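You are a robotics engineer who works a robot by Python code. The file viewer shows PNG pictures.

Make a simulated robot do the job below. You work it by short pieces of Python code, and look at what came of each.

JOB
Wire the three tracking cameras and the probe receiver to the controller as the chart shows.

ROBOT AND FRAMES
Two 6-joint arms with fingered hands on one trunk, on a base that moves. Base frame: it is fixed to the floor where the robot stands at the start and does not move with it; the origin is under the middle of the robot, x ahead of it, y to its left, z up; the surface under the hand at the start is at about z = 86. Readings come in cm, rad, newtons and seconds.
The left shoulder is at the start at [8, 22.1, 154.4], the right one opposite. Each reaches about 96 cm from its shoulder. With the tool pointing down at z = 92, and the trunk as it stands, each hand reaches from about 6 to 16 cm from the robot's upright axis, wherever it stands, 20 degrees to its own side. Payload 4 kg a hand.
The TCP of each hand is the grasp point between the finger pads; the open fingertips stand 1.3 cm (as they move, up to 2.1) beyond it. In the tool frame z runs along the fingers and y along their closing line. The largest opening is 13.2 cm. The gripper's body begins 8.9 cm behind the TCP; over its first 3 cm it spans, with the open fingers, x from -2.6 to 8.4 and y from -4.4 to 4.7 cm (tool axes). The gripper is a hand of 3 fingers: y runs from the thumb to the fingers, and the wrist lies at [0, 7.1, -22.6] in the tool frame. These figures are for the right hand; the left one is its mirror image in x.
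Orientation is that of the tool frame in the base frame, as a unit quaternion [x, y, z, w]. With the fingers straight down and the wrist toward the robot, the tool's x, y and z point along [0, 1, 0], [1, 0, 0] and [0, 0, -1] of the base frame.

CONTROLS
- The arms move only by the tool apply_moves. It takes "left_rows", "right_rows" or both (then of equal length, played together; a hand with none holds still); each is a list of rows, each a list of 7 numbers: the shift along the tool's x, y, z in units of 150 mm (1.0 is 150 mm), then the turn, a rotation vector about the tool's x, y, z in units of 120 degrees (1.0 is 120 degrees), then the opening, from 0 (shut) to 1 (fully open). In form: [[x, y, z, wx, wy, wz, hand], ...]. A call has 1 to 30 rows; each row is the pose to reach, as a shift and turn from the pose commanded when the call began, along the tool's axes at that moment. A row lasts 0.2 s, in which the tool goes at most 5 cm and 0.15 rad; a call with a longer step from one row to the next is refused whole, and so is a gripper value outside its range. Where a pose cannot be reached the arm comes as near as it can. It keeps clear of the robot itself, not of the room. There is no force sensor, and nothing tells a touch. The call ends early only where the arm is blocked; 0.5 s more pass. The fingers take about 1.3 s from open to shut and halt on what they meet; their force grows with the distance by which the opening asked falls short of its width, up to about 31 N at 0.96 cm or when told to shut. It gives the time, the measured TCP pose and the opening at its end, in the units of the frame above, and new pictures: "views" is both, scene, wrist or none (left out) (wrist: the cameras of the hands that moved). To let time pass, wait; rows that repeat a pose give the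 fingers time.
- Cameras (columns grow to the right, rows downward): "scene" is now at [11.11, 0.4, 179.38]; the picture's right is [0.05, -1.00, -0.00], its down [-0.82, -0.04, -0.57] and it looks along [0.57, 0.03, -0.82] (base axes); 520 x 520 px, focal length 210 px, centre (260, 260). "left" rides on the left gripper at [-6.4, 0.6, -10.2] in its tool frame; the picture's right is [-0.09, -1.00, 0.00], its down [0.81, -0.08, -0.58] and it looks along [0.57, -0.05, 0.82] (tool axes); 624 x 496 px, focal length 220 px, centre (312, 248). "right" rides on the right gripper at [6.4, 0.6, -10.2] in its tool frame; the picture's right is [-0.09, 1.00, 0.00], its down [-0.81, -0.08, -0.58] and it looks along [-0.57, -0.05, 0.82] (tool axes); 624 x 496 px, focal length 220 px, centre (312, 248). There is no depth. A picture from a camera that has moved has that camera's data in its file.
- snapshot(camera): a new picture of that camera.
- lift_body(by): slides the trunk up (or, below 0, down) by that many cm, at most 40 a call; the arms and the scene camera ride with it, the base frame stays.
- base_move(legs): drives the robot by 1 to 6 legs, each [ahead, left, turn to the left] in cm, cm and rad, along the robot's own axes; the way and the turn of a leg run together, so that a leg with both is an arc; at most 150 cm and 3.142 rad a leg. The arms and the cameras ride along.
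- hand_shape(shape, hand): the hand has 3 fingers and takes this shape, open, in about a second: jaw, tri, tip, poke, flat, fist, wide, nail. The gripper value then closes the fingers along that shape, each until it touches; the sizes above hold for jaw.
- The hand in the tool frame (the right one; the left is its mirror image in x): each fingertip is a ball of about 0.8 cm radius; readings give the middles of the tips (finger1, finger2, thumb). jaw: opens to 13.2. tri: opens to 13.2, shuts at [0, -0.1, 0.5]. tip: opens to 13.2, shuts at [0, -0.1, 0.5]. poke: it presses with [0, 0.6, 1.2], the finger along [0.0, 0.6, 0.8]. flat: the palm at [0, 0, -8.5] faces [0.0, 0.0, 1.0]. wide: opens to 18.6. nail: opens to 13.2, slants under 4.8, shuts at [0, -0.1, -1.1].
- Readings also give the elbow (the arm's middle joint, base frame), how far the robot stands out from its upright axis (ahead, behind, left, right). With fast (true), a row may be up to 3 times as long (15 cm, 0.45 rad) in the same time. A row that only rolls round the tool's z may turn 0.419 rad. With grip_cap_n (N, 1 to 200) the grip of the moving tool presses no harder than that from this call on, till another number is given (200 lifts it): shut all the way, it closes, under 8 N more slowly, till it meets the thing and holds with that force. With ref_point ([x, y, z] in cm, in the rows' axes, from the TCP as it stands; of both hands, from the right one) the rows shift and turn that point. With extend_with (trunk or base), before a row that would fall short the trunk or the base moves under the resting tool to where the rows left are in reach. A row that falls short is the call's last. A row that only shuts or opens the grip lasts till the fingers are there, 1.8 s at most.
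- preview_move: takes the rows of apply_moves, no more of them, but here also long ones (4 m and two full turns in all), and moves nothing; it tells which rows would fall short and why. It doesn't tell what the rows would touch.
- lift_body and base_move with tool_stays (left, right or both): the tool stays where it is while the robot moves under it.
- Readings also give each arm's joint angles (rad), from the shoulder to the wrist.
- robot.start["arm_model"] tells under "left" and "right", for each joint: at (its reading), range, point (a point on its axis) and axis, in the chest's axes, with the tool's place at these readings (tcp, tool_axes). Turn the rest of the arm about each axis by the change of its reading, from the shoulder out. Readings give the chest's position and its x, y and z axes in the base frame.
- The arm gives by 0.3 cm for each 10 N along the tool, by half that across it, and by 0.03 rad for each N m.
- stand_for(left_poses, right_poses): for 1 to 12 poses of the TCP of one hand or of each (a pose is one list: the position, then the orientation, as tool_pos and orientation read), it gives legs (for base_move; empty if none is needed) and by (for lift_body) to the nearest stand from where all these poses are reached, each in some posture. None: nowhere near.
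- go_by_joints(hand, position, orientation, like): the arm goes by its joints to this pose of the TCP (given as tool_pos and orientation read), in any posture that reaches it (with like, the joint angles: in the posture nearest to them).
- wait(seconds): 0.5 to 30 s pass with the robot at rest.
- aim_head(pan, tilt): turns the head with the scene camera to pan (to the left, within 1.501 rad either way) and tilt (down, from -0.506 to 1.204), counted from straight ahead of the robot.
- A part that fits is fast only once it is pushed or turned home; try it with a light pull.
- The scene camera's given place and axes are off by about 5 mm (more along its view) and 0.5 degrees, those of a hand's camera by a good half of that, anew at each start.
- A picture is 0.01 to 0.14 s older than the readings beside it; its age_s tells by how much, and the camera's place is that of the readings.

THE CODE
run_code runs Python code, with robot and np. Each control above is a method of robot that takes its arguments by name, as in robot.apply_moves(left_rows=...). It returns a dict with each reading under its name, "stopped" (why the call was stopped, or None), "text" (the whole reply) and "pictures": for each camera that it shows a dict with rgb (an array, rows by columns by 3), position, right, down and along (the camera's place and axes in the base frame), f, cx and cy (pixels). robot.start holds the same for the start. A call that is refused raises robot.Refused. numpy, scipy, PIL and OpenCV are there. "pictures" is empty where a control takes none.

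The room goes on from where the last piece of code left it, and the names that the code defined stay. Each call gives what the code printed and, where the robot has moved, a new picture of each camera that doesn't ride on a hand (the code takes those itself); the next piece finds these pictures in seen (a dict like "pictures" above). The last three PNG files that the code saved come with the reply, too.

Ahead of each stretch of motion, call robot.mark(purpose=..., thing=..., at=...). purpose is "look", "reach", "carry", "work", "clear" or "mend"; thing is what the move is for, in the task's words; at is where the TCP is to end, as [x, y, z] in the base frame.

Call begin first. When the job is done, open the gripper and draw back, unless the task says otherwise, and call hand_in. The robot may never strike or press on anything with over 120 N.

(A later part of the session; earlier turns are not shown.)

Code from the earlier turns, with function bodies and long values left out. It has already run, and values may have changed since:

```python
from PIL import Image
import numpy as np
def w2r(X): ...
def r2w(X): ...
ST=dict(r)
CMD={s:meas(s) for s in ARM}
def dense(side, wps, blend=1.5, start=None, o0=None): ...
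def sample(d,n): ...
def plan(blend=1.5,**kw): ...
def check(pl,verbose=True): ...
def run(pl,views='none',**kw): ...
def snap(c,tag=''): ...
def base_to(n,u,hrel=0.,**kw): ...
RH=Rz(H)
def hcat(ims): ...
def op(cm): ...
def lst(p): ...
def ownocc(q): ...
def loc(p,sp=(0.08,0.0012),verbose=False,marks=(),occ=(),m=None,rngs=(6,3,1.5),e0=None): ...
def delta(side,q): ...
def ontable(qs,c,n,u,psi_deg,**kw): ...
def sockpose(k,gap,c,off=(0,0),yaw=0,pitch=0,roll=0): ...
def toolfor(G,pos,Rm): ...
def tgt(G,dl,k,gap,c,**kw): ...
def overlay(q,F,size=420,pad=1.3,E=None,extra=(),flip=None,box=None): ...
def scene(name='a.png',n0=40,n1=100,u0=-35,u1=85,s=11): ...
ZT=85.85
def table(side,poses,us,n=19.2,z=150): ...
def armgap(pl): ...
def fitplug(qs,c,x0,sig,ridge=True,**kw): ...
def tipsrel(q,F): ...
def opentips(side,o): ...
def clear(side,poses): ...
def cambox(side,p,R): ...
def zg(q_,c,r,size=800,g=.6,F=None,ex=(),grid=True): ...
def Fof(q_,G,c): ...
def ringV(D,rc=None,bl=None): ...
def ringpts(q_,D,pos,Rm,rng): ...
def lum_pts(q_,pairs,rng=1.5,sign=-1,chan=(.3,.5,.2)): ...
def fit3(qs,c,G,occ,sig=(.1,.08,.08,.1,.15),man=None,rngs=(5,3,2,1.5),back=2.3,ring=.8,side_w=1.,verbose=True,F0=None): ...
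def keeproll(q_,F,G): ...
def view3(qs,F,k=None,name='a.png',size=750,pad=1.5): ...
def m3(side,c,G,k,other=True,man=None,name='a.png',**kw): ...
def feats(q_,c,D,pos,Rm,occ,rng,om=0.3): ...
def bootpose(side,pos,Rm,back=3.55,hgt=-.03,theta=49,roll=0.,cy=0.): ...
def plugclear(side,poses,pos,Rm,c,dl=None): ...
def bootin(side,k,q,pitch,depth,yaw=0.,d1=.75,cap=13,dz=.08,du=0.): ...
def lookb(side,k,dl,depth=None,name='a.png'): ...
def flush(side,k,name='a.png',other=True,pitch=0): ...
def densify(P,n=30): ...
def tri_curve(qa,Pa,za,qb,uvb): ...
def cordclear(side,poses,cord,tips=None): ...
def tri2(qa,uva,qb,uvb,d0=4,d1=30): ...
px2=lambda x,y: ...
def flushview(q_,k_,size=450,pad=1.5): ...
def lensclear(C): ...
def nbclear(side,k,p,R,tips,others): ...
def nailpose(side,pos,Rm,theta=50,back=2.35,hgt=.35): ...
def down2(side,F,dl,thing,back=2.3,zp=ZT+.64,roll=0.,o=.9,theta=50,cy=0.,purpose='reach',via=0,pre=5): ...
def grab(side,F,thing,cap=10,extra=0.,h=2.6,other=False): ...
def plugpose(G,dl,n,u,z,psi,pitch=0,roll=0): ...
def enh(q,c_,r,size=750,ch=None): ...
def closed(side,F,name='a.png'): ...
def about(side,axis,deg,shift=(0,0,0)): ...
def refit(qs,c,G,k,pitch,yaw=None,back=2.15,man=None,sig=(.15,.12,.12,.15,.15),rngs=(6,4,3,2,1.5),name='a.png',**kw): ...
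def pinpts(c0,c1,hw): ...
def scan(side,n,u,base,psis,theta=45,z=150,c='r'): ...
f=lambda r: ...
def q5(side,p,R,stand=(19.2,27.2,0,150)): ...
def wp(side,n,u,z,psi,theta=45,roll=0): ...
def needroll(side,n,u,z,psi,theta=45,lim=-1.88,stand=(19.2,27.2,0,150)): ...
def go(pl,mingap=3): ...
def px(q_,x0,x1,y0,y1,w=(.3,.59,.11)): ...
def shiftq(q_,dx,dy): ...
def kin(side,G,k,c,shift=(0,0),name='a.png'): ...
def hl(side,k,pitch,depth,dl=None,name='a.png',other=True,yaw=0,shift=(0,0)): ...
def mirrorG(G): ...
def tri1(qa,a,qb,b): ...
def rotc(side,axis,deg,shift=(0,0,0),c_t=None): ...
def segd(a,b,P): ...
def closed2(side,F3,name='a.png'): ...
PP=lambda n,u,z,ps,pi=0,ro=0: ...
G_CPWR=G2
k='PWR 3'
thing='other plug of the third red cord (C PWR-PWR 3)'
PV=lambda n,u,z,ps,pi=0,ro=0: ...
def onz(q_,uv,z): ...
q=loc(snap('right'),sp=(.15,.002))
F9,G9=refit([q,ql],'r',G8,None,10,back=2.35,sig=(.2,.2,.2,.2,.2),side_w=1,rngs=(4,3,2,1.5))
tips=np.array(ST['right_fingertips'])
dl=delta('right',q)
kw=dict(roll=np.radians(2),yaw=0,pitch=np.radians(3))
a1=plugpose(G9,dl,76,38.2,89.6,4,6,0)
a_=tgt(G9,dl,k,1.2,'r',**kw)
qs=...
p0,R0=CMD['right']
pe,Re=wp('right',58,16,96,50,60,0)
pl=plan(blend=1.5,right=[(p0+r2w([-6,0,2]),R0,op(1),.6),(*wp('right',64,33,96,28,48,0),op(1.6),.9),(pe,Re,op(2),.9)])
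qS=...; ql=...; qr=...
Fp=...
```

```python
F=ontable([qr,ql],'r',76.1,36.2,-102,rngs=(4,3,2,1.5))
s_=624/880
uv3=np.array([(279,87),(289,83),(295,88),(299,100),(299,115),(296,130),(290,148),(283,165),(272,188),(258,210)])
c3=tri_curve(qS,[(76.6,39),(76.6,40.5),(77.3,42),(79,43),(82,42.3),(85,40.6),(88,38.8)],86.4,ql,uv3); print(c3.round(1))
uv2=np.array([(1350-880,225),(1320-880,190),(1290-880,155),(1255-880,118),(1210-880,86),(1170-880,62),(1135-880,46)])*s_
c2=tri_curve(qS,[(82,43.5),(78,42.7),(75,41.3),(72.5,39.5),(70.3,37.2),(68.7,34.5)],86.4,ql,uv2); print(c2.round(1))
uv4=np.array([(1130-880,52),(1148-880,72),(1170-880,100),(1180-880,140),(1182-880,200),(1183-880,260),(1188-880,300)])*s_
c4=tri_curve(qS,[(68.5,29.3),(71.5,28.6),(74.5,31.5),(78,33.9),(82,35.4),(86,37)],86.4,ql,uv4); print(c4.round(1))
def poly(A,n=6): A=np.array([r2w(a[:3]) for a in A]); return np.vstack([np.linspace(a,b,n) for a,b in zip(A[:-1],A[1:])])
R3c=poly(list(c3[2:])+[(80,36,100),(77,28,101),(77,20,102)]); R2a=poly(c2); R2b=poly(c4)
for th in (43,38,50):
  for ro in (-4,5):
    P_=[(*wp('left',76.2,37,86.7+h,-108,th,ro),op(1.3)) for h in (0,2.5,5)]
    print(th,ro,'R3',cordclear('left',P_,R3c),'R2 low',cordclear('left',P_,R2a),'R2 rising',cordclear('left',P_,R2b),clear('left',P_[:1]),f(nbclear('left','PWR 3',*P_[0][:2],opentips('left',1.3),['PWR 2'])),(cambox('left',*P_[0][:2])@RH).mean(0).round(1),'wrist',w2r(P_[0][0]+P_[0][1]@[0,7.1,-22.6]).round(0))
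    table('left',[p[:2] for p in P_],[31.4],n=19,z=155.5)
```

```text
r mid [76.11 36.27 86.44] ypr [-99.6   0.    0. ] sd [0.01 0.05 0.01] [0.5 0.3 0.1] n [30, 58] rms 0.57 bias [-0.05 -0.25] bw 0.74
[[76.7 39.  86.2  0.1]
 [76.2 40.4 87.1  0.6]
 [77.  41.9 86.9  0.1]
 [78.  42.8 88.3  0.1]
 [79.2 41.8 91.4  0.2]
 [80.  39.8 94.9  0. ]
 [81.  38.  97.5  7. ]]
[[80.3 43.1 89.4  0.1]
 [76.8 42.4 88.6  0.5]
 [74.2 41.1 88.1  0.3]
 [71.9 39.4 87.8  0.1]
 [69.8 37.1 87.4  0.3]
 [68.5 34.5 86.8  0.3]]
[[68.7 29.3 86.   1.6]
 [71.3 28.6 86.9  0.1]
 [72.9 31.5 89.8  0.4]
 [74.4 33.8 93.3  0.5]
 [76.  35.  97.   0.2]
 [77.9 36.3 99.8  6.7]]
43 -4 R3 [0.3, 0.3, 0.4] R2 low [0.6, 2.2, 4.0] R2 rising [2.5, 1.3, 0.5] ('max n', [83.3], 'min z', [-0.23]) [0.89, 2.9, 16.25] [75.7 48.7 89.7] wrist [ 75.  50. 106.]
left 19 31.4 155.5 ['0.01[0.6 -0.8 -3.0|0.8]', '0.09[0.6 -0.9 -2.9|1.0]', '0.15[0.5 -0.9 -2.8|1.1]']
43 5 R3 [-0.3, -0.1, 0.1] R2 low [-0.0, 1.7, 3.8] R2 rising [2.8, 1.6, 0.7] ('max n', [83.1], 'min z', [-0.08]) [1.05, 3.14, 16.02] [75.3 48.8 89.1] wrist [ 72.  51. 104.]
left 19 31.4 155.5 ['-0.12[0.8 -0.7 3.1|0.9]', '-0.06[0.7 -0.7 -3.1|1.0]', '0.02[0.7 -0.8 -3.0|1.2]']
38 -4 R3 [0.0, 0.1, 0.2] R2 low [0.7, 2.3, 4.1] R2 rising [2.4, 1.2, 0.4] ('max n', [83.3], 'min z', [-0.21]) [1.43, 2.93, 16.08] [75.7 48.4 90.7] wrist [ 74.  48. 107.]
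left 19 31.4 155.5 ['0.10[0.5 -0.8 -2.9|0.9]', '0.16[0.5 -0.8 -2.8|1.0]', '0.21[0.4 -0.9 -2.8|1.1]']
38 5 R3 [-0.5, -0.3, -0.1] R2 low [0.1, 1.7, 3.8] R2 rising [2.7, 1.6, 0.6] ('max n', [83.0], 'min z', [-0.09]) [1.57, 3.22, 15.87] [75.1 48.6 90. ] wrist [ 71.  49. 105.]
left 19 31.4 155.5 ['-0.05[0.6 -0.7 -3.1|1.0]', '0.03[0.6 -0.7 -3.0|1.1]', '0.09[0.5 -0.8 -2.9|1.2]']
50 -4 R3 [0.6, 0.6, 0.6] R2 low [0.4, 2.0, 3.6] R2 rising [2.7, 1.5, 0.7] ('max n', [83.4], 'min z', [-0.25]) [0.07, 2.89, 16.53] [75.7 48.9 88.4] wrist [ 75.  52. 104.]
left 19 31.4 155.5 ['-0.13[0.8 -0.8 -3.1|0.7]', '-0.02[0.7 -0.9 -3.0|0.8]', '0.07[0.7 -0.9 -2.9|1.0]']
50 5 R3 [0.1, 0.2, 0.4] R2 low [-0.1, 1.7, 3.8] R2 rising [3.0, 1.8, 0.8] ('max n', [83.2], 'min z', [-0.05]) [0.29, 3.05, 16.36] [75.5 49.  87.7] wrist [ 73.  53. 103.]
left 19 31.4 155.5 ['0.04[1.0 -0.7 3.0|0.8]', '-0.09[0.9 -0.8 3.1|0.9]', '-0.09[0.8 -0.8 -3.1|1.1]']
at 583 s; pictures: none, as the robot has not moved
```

```python
GL=mirrorG(G_CPWR)
table('left',[wp('left',76.2,37,86.7,-106,42,-4),wp('left',72.5,39.7,86.9,-106,42,-4),toolfor(GL,*sockpose(k,0,'r',roll=np.radians(8))),wp('left',61,52,86.7,-98,45,0)],[36,40,44,48],n=19,z=155.5)
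table('left',[wp('left',76.2,37,86.7,-106,42,-4),wp('left',72.5,39.7,86.9,-106,42,-4),toolfor(GL,*sockpose(k,0,'r',roll=np.radians(8))),wp('left',61,52,86.7,-98,45,0)],[36,40,44,48],n=19,z=152)
```

```text
left 19 36 155.5 ['0.18[0.5 -0.7 -2.8|0.8]', '0.18[0.5 -0.8 -2.8|1.1]', '0.60[-0.9 -1.2 -0.3|0.9]', '-0.11[0.7 -0.9 -3.1|1.5]']
left 19 40 155.5 ['0.27[0.5 -0.6 -2.7|0.8]', '0.29[0.5 -0.7 -2.7|1.0]', '0.48[-0.9 -1.2 -0.2|0.8]', '0.02[0.7 -0.8 -3.0|1.5]']
left 19 44 155.5 ['0.35[0.5 -0.6 -2.6|0.7]', '0.39[0.4 -0.7 -2.6|1.0]', '0.29[-0.9 -1.2 -0.1|0.6]', '0.17[0.6 -0.7 -2.8|1.5]']
left 19 48 155.5 ['0.20[0.4 -0.5 -2.6|0.5]', '0.49[0.4 -0.6 -2.5|0.9]', 'far', '0.35[0.5 -0.7 -2.7|1.5]']
left 19 36 152 ['0.28[0.5 -0.8 -2.7|1.0]', '0.26[0.5 -0.9 -2.7|1.2]', '0.77[-0.9 -1.2 -0.4|1.1]', '-0.03[0.7 -1.0 -3.0|1.6]']
left 19 40 152 ['0.37[0.4 -0.8 -2.6|1.0]', '0.36[0.4 -0.8 -2.6|1.2]', '0.67[-0.9 -1.3 -0.3|1.0]', '0.10[0.6 -0.9 -2.9|1.6]']
left 19 44 152 ['0.46[0.4 -0.7 -2.5|0.9]', '0.46[0.4 -0.8 -2.5|1.1]', '0.54[-0.9 -1.3 -0.3|0.9]', '0.25[0.5 -0.8 -2.8|1.6]']
left 19 48 152 ['0.49[0.3 -0.7 -2.5|0.8]', '0.56[0.3 -0.8 -2.4|1.1]', '0.34[-0.9 -1.3 -0.2|0.7]', '0.42[0.4 -0.8 -2.6|1.6]']
at 583 s; pictures: none, as the robot has not moved
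```

```python
robot.mark(purpose='mend',thing=thing,at=lst(r2w([76.2,37,87])))
base_to(19,41,tool_stays='left'); print([w2r(CMD[s][0]).round(1) for s in CMD],ST['chest position'])
ph,Rh=wp('left',75.9,37.1,89.2,-105,42,-4)
wl=[(*wp('left',74.5,46,95,-92,52,-2),op(1.5),.8),(*wp('left',74.8,39.5,92,-104,43,-4),op(1.4),.7),(ph,Rh,op(1.4),.4)]
pl=plan(blend=1.2,left=wl); print(check(pl),armgap(pl),'R3',cordclear('left',pl['left'],R3c),'R2 low',cordclear('left',pl['left'],R2a),'R2 rising',cordclear('left',pl['left'],R2b),clear('left',pl['left']))
```

```text
base [18.6 40.4  0. ] 0.49 None
[array([79.5, 50.5, 97.2]), array([58.9, 25.4, 95.9])] [28.55, 34.42, 155.53]
left rows 10 min margin [1.59 1.26 0.89 2.19 1.14 0.38] max step 0.09 end q [-0.27  0.36  0.    0.93  0.42 -0.73 -2.62]
True 15.1 R3 [9.2, 8.0, 6.4, 5.0, 3.1, 1.0, -0.9, -0.1, 0.1, 0.0] R2 low [9.7, 8.2, 7.0, 5.9, 4.2, 2.9, 2.3, 1.9, 2.1, 2.2] R2 rising [11.6, 10.4, 9.4, 8.3, 6.6, 4.8, 3.1, 2.2, 1.5, 1.4] ('max n', [83.6, 82.7, 81.7, 81.0, 81.1, 81.5, 81.8, 82.3, 82.7, 82.9], 'min z', [9.7, 9.23, 8.65, 8.01, 7.03, 6.04, 5.03, 3.9, 2.76, 2.26])
at 585 s; pictures: scene
```

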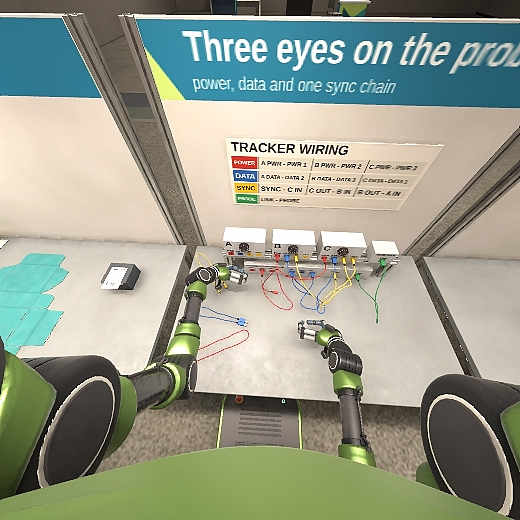

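```python
ql=loc(snap('left'),sp=(.3,.004),verbose=True); qr=loc(snap('right'),sp=(.3,.004),verbose=True); qS=scene('c.png',62,96,22,52,30)
print('dl left',w2r(delta('left',ql)[0]).round(2))
zg(ql,(270,140),90,1000).save('a.png'); zg(qr,(300,200),90,1000).save('b.png')
```

```text
loc left 447 7 pts 307 e [-0.04  0.02 -0.16] [-0.11  0.08  0.05] sd [0.012 0.007 0.018] bias 0.01 rms 0.09
loc right 448 13 pts 371 e [0.09 0.12 0.1 ] [0.04 0.02 0.03] sd [0.014 0.039 0.07 ] bias -0.04 rms 0.29
dl left [ 0.04  0.08 -0.11]
at 585 s; pictures: c.png, a.png, b.png
```

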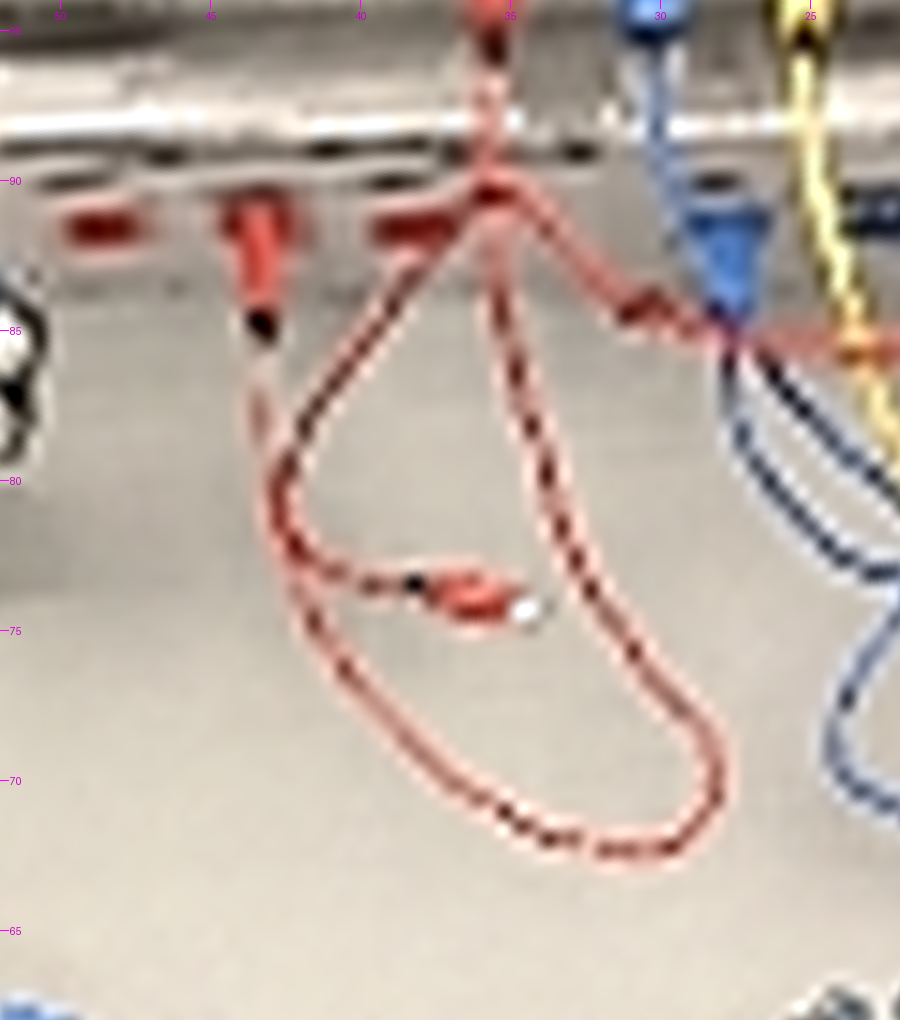

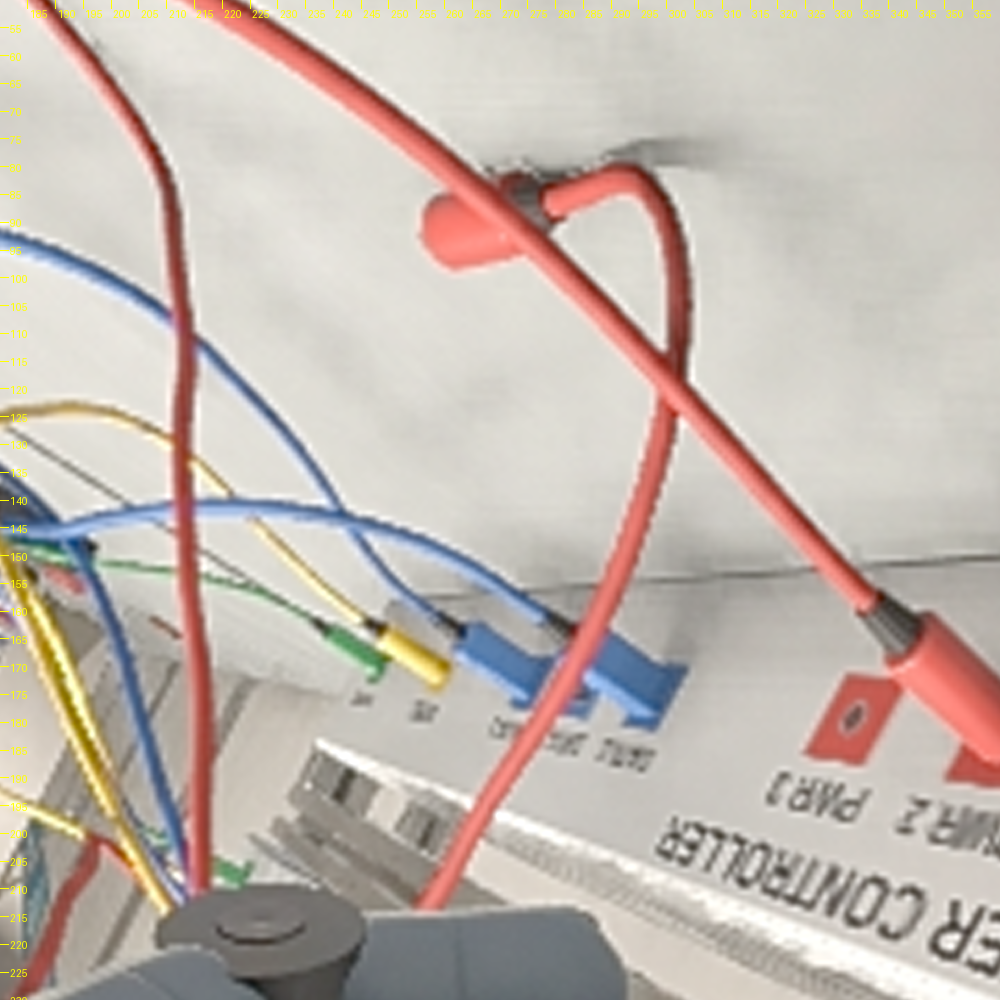

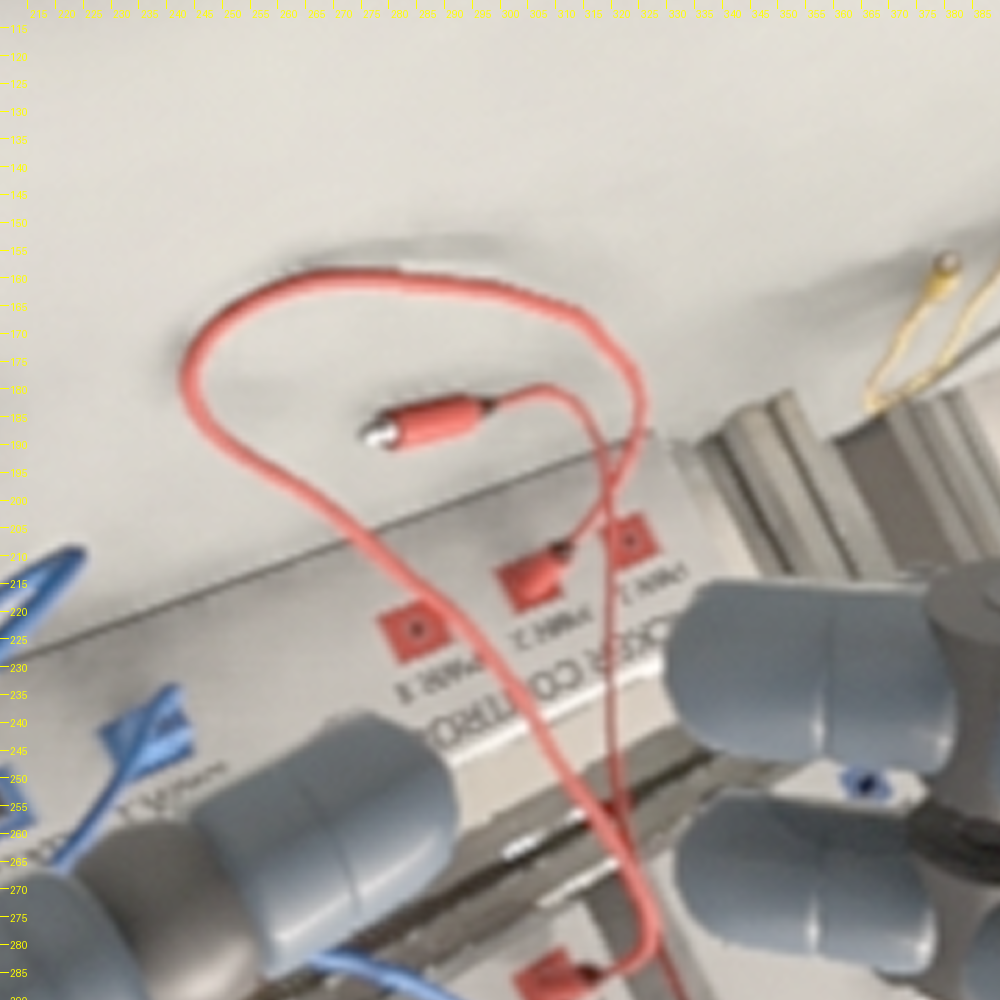

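```python
uvr=np.array([(298,183),(307,180),(313,183),(317,190),(319.5,200),(320,215),(320,235),(320.5,250),(323,262),(328,280),(333,290)])
uvl=[(279,86),(289,82),(296,86),(301,97),(302,110),(300,127),(296,141),(290,155),(283,168),(274,183),(265,197),(257.5,213)]
c3=tri2(ql,uvl,qr,uvr,d1=40); print(c3.round(2))
c2=tri2(ql,[(335,158),(315,138),(295,116),(275,95),(255,76),(235,60),(221,53)],qr,np.array([(312,207),(318,201),(324,190),(325,180),(322,173),(314,166),(300,162),(275,160),(260,162)]),d1=40); print(c2.round(2))
F=ontable([qr,ql],'r',76.1,36.2,-101,rngs=(4,3,2,1.5)); view3([qr,ql],F,pad=2.5)
```

```text
[[76.47 38.58 86.4   0.03]
 [76.69 40.51 86.45  0.04]
 [77.16 41.22 86.63  0.05]
 [77.71 42.   87.36  0.06]
 [78.17 42.31 88.21  0.11]
 [78.66 42.34 89.36  0.05]
 [79.   42.07 90.37  0.11]
 [79.27 41.58 91.48  0.22]
 [79.45 41.03 92.65  0.07]
 [79.62 40.24 94.13  0.27]
 [79.76 39.42 95.65  0.19]
 [80.1  38.64 97.41  0.2 ]]
[[82.6  42.92 89.59  0.49]
 [80.06 42.83 89.41  0.09]
 [77.85 42.51 89.03  0.18]
 [75.92 42.07 88.69  0.04]
 [74.24 41.29 88.33  0.16]
 [72.71 40.26 88.03  0.12]
 [71.75 39.44 88.01  0.05]]
r mid [76.12 36.23 86.45] ypr [-99.7  -0.    0. ] sd [0.01 0.04 0.01] [0.6 0.3 0.1] n [43, 56] rms 0.48 bias [-0.1  -0.39] bw 0.74
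at 585 s; pictures: a.png
```

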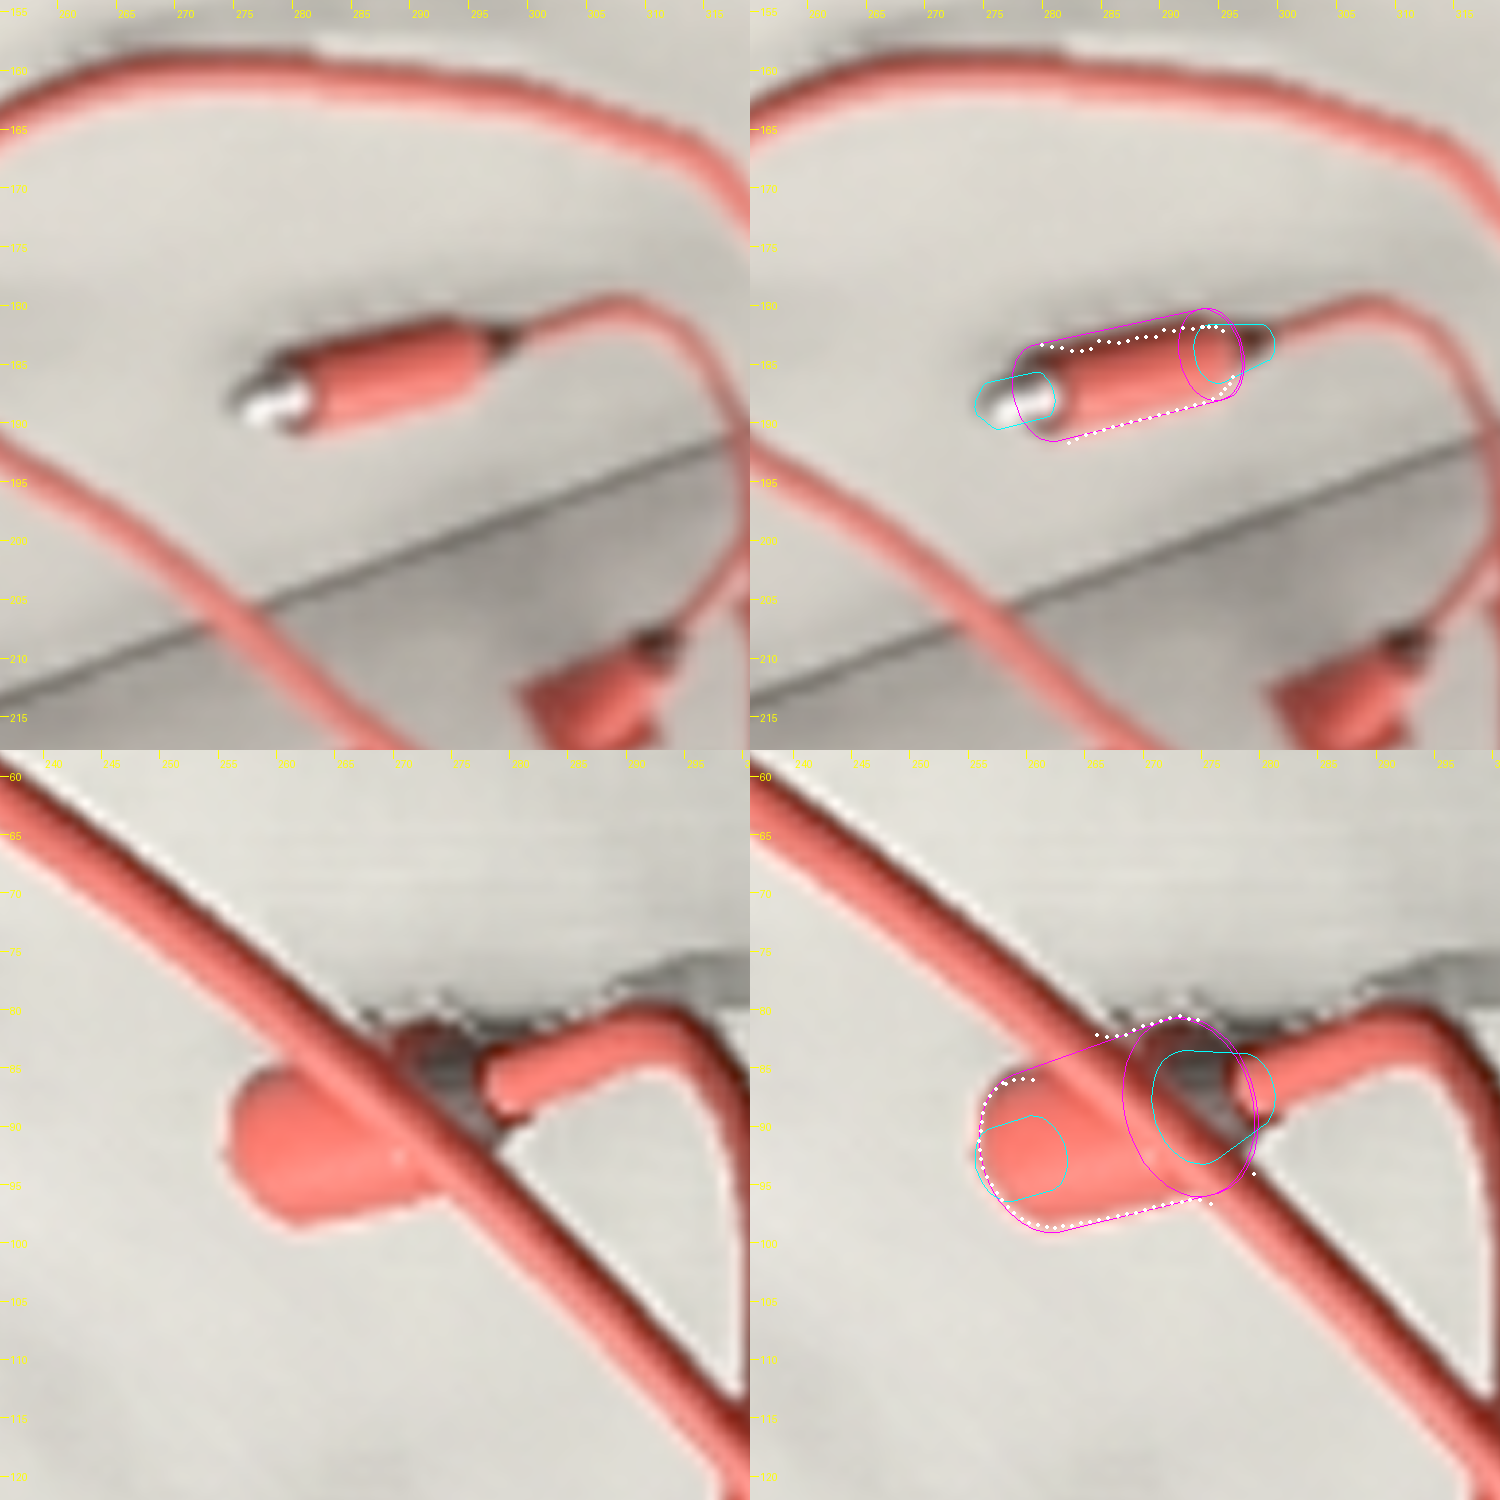

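```python
R3c=poly(list(c3[2:])+[(80.3,37,99.5),(78,32,101),(77,20,102)]); R2a=poly(list(c2)+[(69.8,37.1,87.4),(68.5,34.5,86.8)]); dlL=delta('left',ql)
ph,Rh=wp('left',76.45,37.3,88.9,-105,43,-4)
wl=[(*wp('left',79.3,45.2,94.8,-90,54,0),op(2.2),.7),(*wp('left',79.2,41.2,92.6,-97,48,0),op(2.2),.45),(*wp('left',78.3,39.0,90.9,-102,45,-2),op(2.),.4),(ph,Rh,op(1.4),.35)]
pl=plan(blend=.8,left=wl); print(check(pl),armgap(pl),'R3',cordclear('left',pl['left'],R3c),'R2 low',cordclear('left',pl['left'],R2a),'R2 rising',cordclear('left',pl['left'],R2b),clear('left',pl['left']))
print([f(nbclear('left','PWR 3',p,R,opentips('left',o*13.2),['PWR 2'])) for p,R,o in pl['left']])
def inring(side,p,R,cord):
    L=(cord-p)@R; i=np.abs(L[:,0]).argmin(); return L[i].round(1).tolist()
print([inring('left',p,R,R3c[:60]) for p,R,o in pl['left']])
print(inring('left',*wp('left',76.27,37.1,86.7,-106,43,-4),R3c[:60]),cordclear('left',[(*wp('left',76.27,37.1,86.7,-106,43,-4),op(1.1))],R3c))
```

```text
left rows 11 min margin [1.61 1.29 0.84 2.19 1.24 0.34] max step 0.05 end q [-0.26  0.38  0.    0.87  0.46 -0.71 -2.66]
True 15.7 R3 [8.6, 6.7, 4.6, 2.7, 1.2, 0.5, 0.7, 1.4, 1.9, 1.3, 0.6] R2 low [9.3, 7.4, 5.6, 4.0, 2.8, 2.2, 1.6, 1.4, 1.1, 1.1, 1.3] R2 rising [11.0, 9.2, 7.4, 6.0, 4.9, 3.9, 3.1, 2.5, 2.0, 1.6, 1.5] ('max n', [84.4, 84.9, 85.4, 85.7, 85.9, 86.0, 85.9, 85.5, 84.9, 84.0, 83.5], 'min z', [9.53, 8.93, 8.21, 7.45, 6.63, 5.85, 5.01, 4.17, 3.31, 2.49, 1.95])
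[[8.91, 1.89, 9.01], [7.08, 1.37, 8.03], [5.24, 0.85, 7.28], [3.72, 0.49, 7.19], [2.64, 0.33, 7.71], [1.75, 0.19, 8.49], [1.16, 0.38, 9.57], [0.75, 0.7, 10.78], [0.53, 1.39, 12.06], [1.0, 2.2, 13.32], [1.5, 2.74, 14.15]]
[[-0.1, 2.3, 8.9], [0.1, 1.4, 7.0], [0.0, 0.6, 5.0], [0.0, 0.3, 3.1], [-0.0, 0.0, 1.4], [0.1, -0.0, -0.3], [-0.1, -0.3, -1.8], [0.1, -0.5, -3.3], [-0.1, -1.1, -4.5], [0.0, -1.5, -5.8], [0.1, -1.8, -6.6]]
[0.0, -1.5, -7.9] [0.2]
at 585 s; pictures: none, as the robot has not moved
```

```python
wl=[(*wp('left',78.9,45.2,94.6,-78,54,0),op(2.),.7),(*wp('left',79.1,41.3,92.4,-82,48,0),op(2.),.45),(*wp('left',78.2,39.0,90.7,-93,45,-2),op(1.9),.4),(ph,Rh,op(1.4),.35)]
pl=plan(blend=.8,left=wl); cc=cordclear('left',pl['left'],R3c); nb=[f(nbclear('left','PWR 3',p,R,opentips('left',o*13.2),['PWR 2'])) for p,R,o in pl['left']]; print(cc,np.min(nb,0))
if min(cc)>.15 and np.min(nb)>.5:
    robot.mark(purpose='mend',thing=thing,at=lst(ph))
    if go(pl):
        q=loc(snap('left'),sp=(.15,.002),verbose=True); dlL=delta('left',q); qr=loc(snap('right'),sp=(.15,.002))
        F=ontable([q],'r',76.12,36.23,-99.7,rngs=(10,6,4,3,2,1.5)); print(tipsrel(q,F).round(2).tolist(),w2r(dlL[0]).round(2))
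        hcat([Image.fromarray(q['rgb']).resize((880,700)),overlay(q,F,700,pad=2.2,E=F['E'][0])]).save('a.png'); zg(qr,(310,210),90,900).save('b.png')
```

```text
[8.1, 5.2, 2.6, 1.0, 0.1, 0.4, 0.5, 0.9, 1.3, 1.4, 1.6, 1.4, 0.9, 0.6] [0.08 1.5  8.28]
at 585 s; pictures: none, as the robot has not moved
```

```python
print(np.array(nb).T)
def mk(x):
    return [(*wp('left',x[0],45.2,x[1]+2.3,x[2],54,0),op(2.2),.7),(*wp('left',x[3],41.3,x[1],x[2]-3,48,0),op(2.2),.45),(*wp('left',x[4],39.0,x[5],x[6],45,-2),op(1.9),.4),(ph,Rh,op(1.4),.35)]
def score(x):
    d=dense('left',mk(x),.8); P_=sample(d,28); return min(np.min(cordclear('left',P_[:-3],R3c))+.1,np.min([f(nbclear('left','PWR 3',p,R,opentips('left',o*13.2),['PWR 2'])) for p,R,o in P_]))
rng=np.random.default_rng(0); x=np.array([79.3,93,-86,79.25,78.3,91.2,-97.]); b=score(x)
for i in range(150):
    y=x+rng.normal(size=7)*[.2,.3,3,.12,.2,.3,3]; s=score(y)
    if s>=b: x,b=y,s
print(x.round(2),b)
```

```text
[[ 8.53  5.97  3.89  2.62  1.78  1.28  0.98  0.57  0.25  0.08  0.22  0.63  1.2   1.5 ]
 [ 2.2   2.14  2.02  1.79  1.56  1.5   1.5   1.5   1.55  1.77  2.01  2.28  2.56  2.74]
 [ 9.09  8.38  8.28  8.6   9.23  9.76 10.26 10.82 11.42 11.98 12.53 13.13 13.75 14.15]]
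[ 78.15  94.83 -88.67  79.05  79.31  92.71 -87.98] 0.6
at 585 s; pictures: none, as the robot has not moved
```

```python
pl=plan(blend=.8,left=mk(x)); cc=cordclear('left',pl['left'],R3c); nb=[f(nbclear('left','PWR 3',p,R,opentips('left',o*13.2),['PWR 2'])) for p,R,o in pl['left']]; print(cc,np.min(nb,0),[inring('left',p,R,R3c[:70]) for p,R,o in pl['left']],cordclear('left',pl['left'],R2b))
if min(cc)>.25 and np.min(nb)>.45:
    robot.mark(purpose='mend',thing=thing,at=lst(ph))
    if go(pl):
        q=loc(snap('left'),sp=(.15,.002),verbose=True); dlL=delta('left',q); qr=loc(snap('right'),sp=(.15,.002))
        F=ontable([q],'r',76.12,36.23,-99.7,rngs=(10,6,4,3,2,1.5)); print(tipsrel(q,F).round(2).tolist(),w2r(dlL[0]).round(2))
        hcat([Image.fromarray(q['rgb']).resize((880,700)),overlay(q,F,700,pad=2.2,E=F['E'][0])]).save('a.png'); zg(qr,(310,210),90,900).save('b.png')
```

```text
[8.9, 7.1, 5.5, 3.8, 2.2, 0.8, 0.5, 1.1, 1.3, 1.4, 1.5, 1.7, 1.4, 0.9, 0.6] [0.75 0.74 5.87] [[-0.0, 2.1, 9.2], [0.1, 0.7, 7.5], [-0.1, -0.5, 5.9], [0.0, -0.8, 4.1], [0.2, -0.5, 2.3], [-0.1, -0.4, 0.6], [0.1, -0.2, -1.2], [0.1, -0.2, -2.7], [0.1, -0.5, -3.3], [0.1, -0.8, -3.8], [0.1, -1.1, -4.3], [-0.0, -1.4, -4.9], [-0.1, -1.7, -5.5], [0.0, -1.8, -6.2], [0.1, -1.8, -6.6]] [11.1, 9.1, 7.2, 5.4, 4.0, 2.8, 1.8, 1.3, 1.2, 1.2, 1.2, 1.3, 1.3, 1.4, 1.5]
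left rows 15 min margin [1.61 1.27 0.84 2.2  1.19 0.34] max step 0.09 end q [-0.26  0.38  0.    0.87  0.46 -0.71 -2.66]
arm gap 15.7
left t 588.9 rig [76.48 36.44 88.53] err [-0.02  0.09 -0.16] rot [ 0.07 -0.32  0.22] open 1.47
loc left 450 4 pts 58 e [-0.22  0.    0.09] [-0.15 -0.04  0.64] sd [0.038 0.02  0.018] bias 0.47 rms 0.19
r mid [75.99 36.23 86.43] ypr [-100.1   -0.3   -0. ] sd [0.   0.03 0.01] [0.2 0.2 0.1] n [125] rms 0.2 bias [-0.15  0.  ] bw 0.76
[[-2.56, -1.47, 2.5], [-0.89, -0.48, 3.96], [-2.72, 1.79, 2.15]] [-0.1   0.05 -0.11]
at 589 s; pictures: scene, a.png, b.png
```

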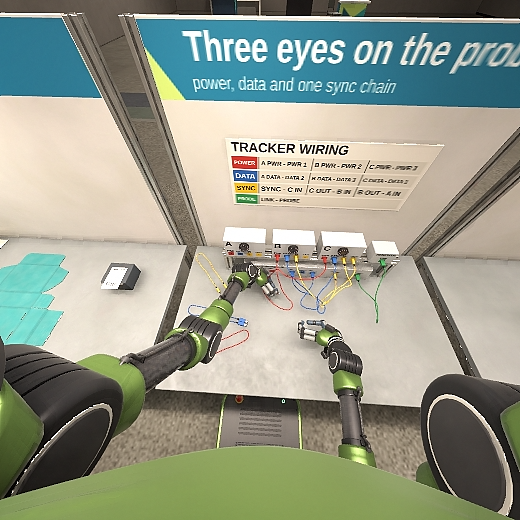

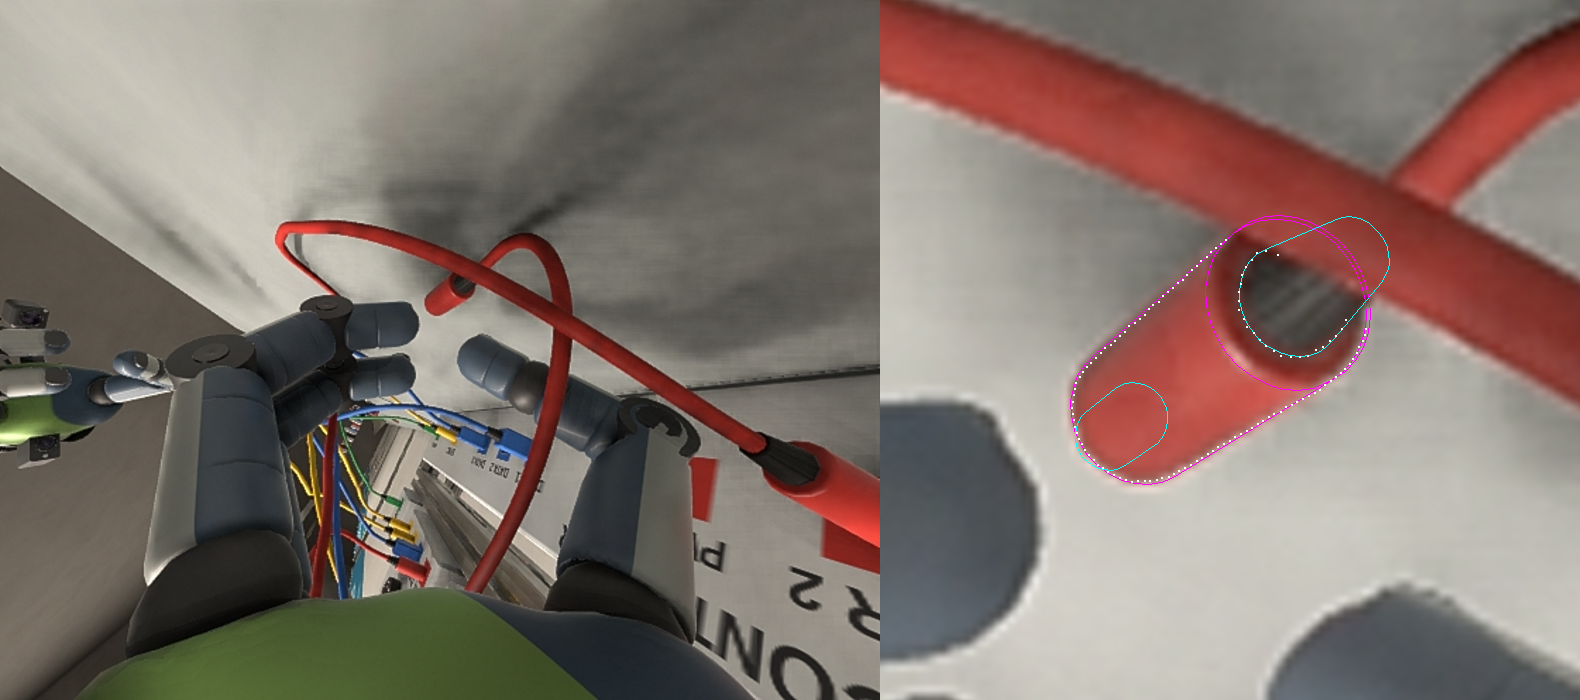

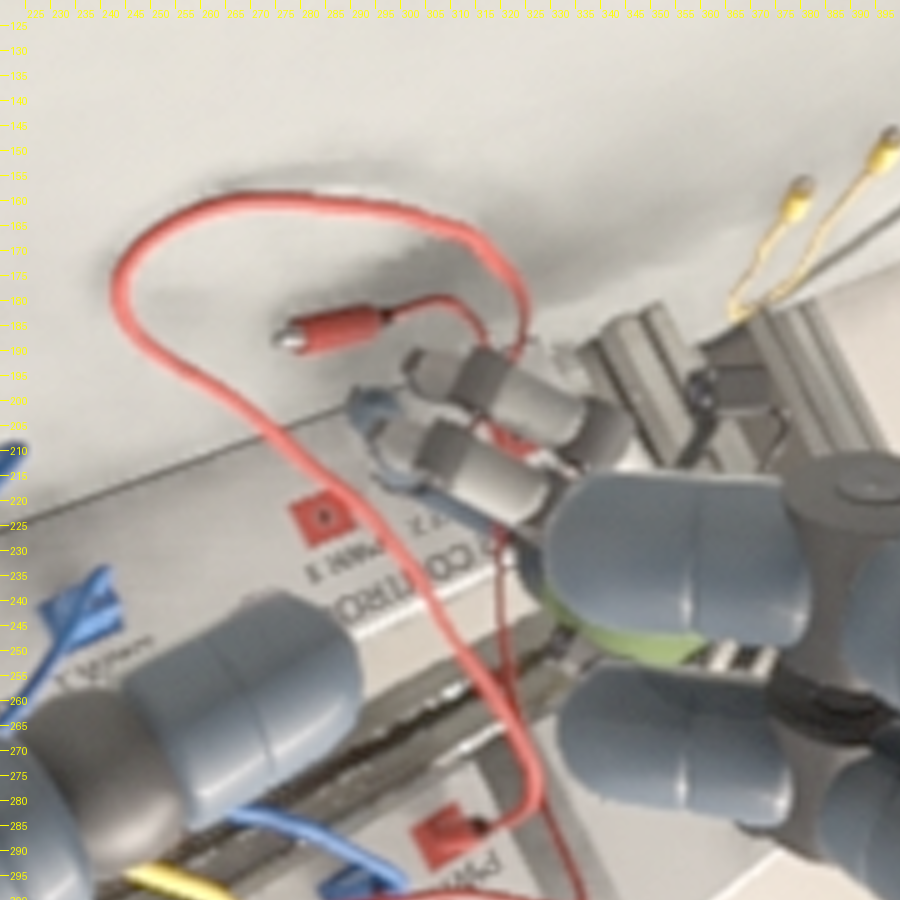

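```python
q1,F1=down2('left',F,dlL,thing,back=2.15,zp=ZT+.7,o=1.1,theta=44,pre=-5,roll=-4,cy=.05,purpose='mend')
Image.fromarray(q1['rgb']).resize((1248,992)).save('b.png')
```

```text
left t 590.2 rig [76.58 35.87 86.64] err [ 0.27 -0.05  0.2 ] rot [ 0.02 -0.28 -0.12] open 1.14
r mid [76.15 36.27 86.43] ypr [-99.9   0.4   0. ] sd [0.02 0.05 0.01] [0.8 0.3 0.1] n [80] rms 0.68 bias [-0.06  0.  ] bw 0.73
tips [[-1.19, 1.39, -1.1], [1.18, 1.42, -1.12], [-0.02, -1.43, -1.39]] rel plug [[-2.08, -1.32, 0.43], [-0.48, -0.3, 1.86], [-2.19, 1.78, 0.24]] true-cmd [ 0.2  -0.05  0.04] was [-0.1   0.05 -0.11]
at 590 s; pictures: scene, a.png, b.png
```

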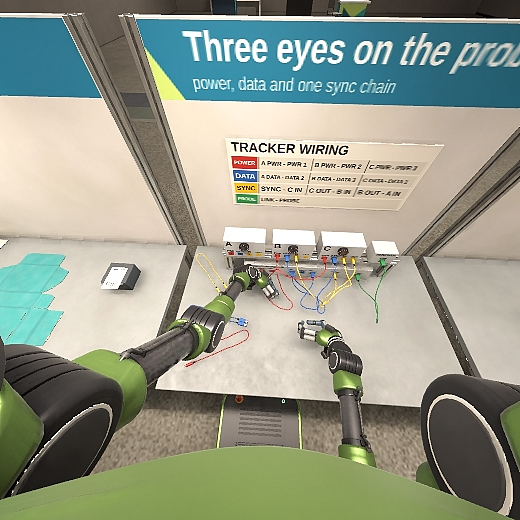

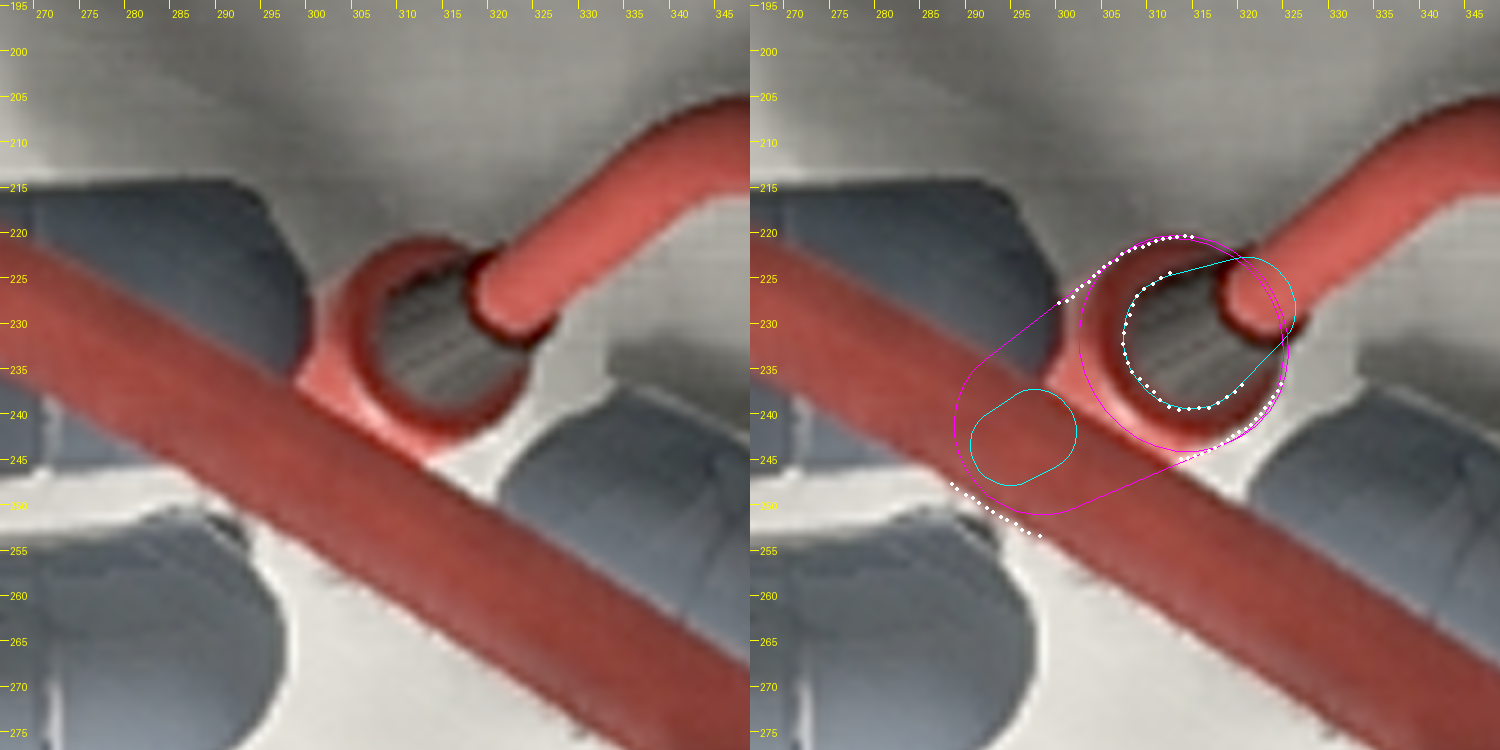

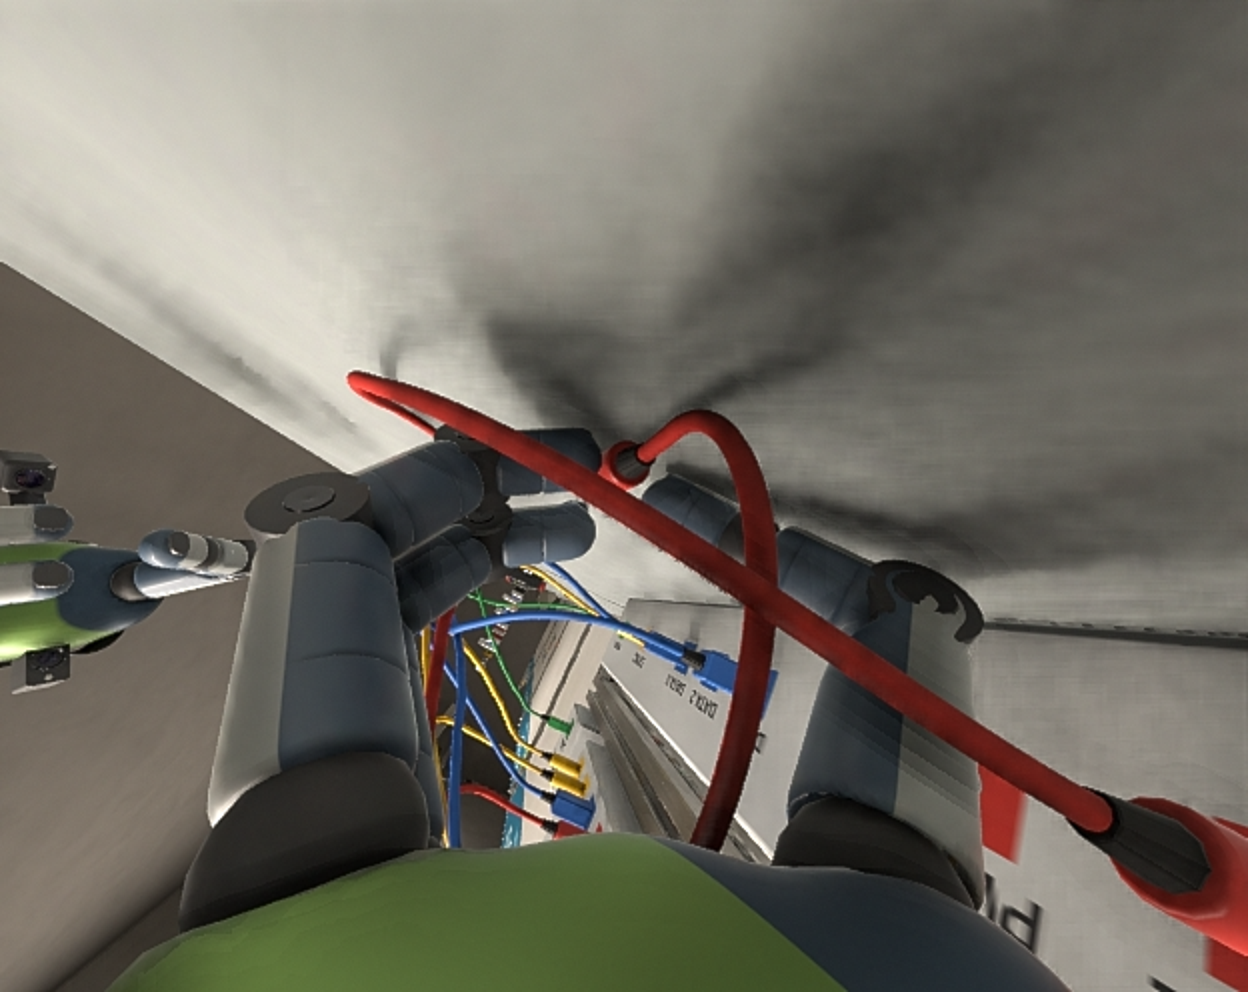

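```python
p0,R0=CMD['left']; p1=p0-F1['R'][:,1]*.2-F1['R'][:,0]*.08+[0,0,-.22]
robot.mark(purpose='mend',thing=thing,at=lst(p1))
run({'left':[(p1,R0,op(1.1)),(p1,R0,op(1.1)),(p1,R0,0.)]},grip_cap_n=5)
qc,Fc,G=closed('left',F1); qr=loc(snap('right'),sp=(.15,.002)); zg(qr,(295,190),40,800).save('b.png')
```

```text
left t 591.7 rig [76.4  36.06 86.37] err [0.27 0.02 0.15] rot [ 0.09 -0.13 -0.01] open 0.28
r mid [76.05 36.09 86.5 ] ypr [-106.7    4.8    0. ] sd [0.02 0.07 0.02] [0.8 0.4 0.1] n [62] rms 0.58 bias [-0.04  0.  ] bw 0.77
closed [[-1.2, 1.35, -1.01], [1.14, 0.65, -1.24], [0.05, -0.93, -1.37]] [[-2.07, -1.24, 0.26], [-0.95, 0.57, 1.47], [-2.35, 1.4, 0.37]] [ 2.28 -0.3   0.04] yaw,pitch,roll [-1.2  5.7  4. ] true-cmd [ 0.46 -0.17  0.18]
at 592 s; pictures: scene, a.png, b.png
```

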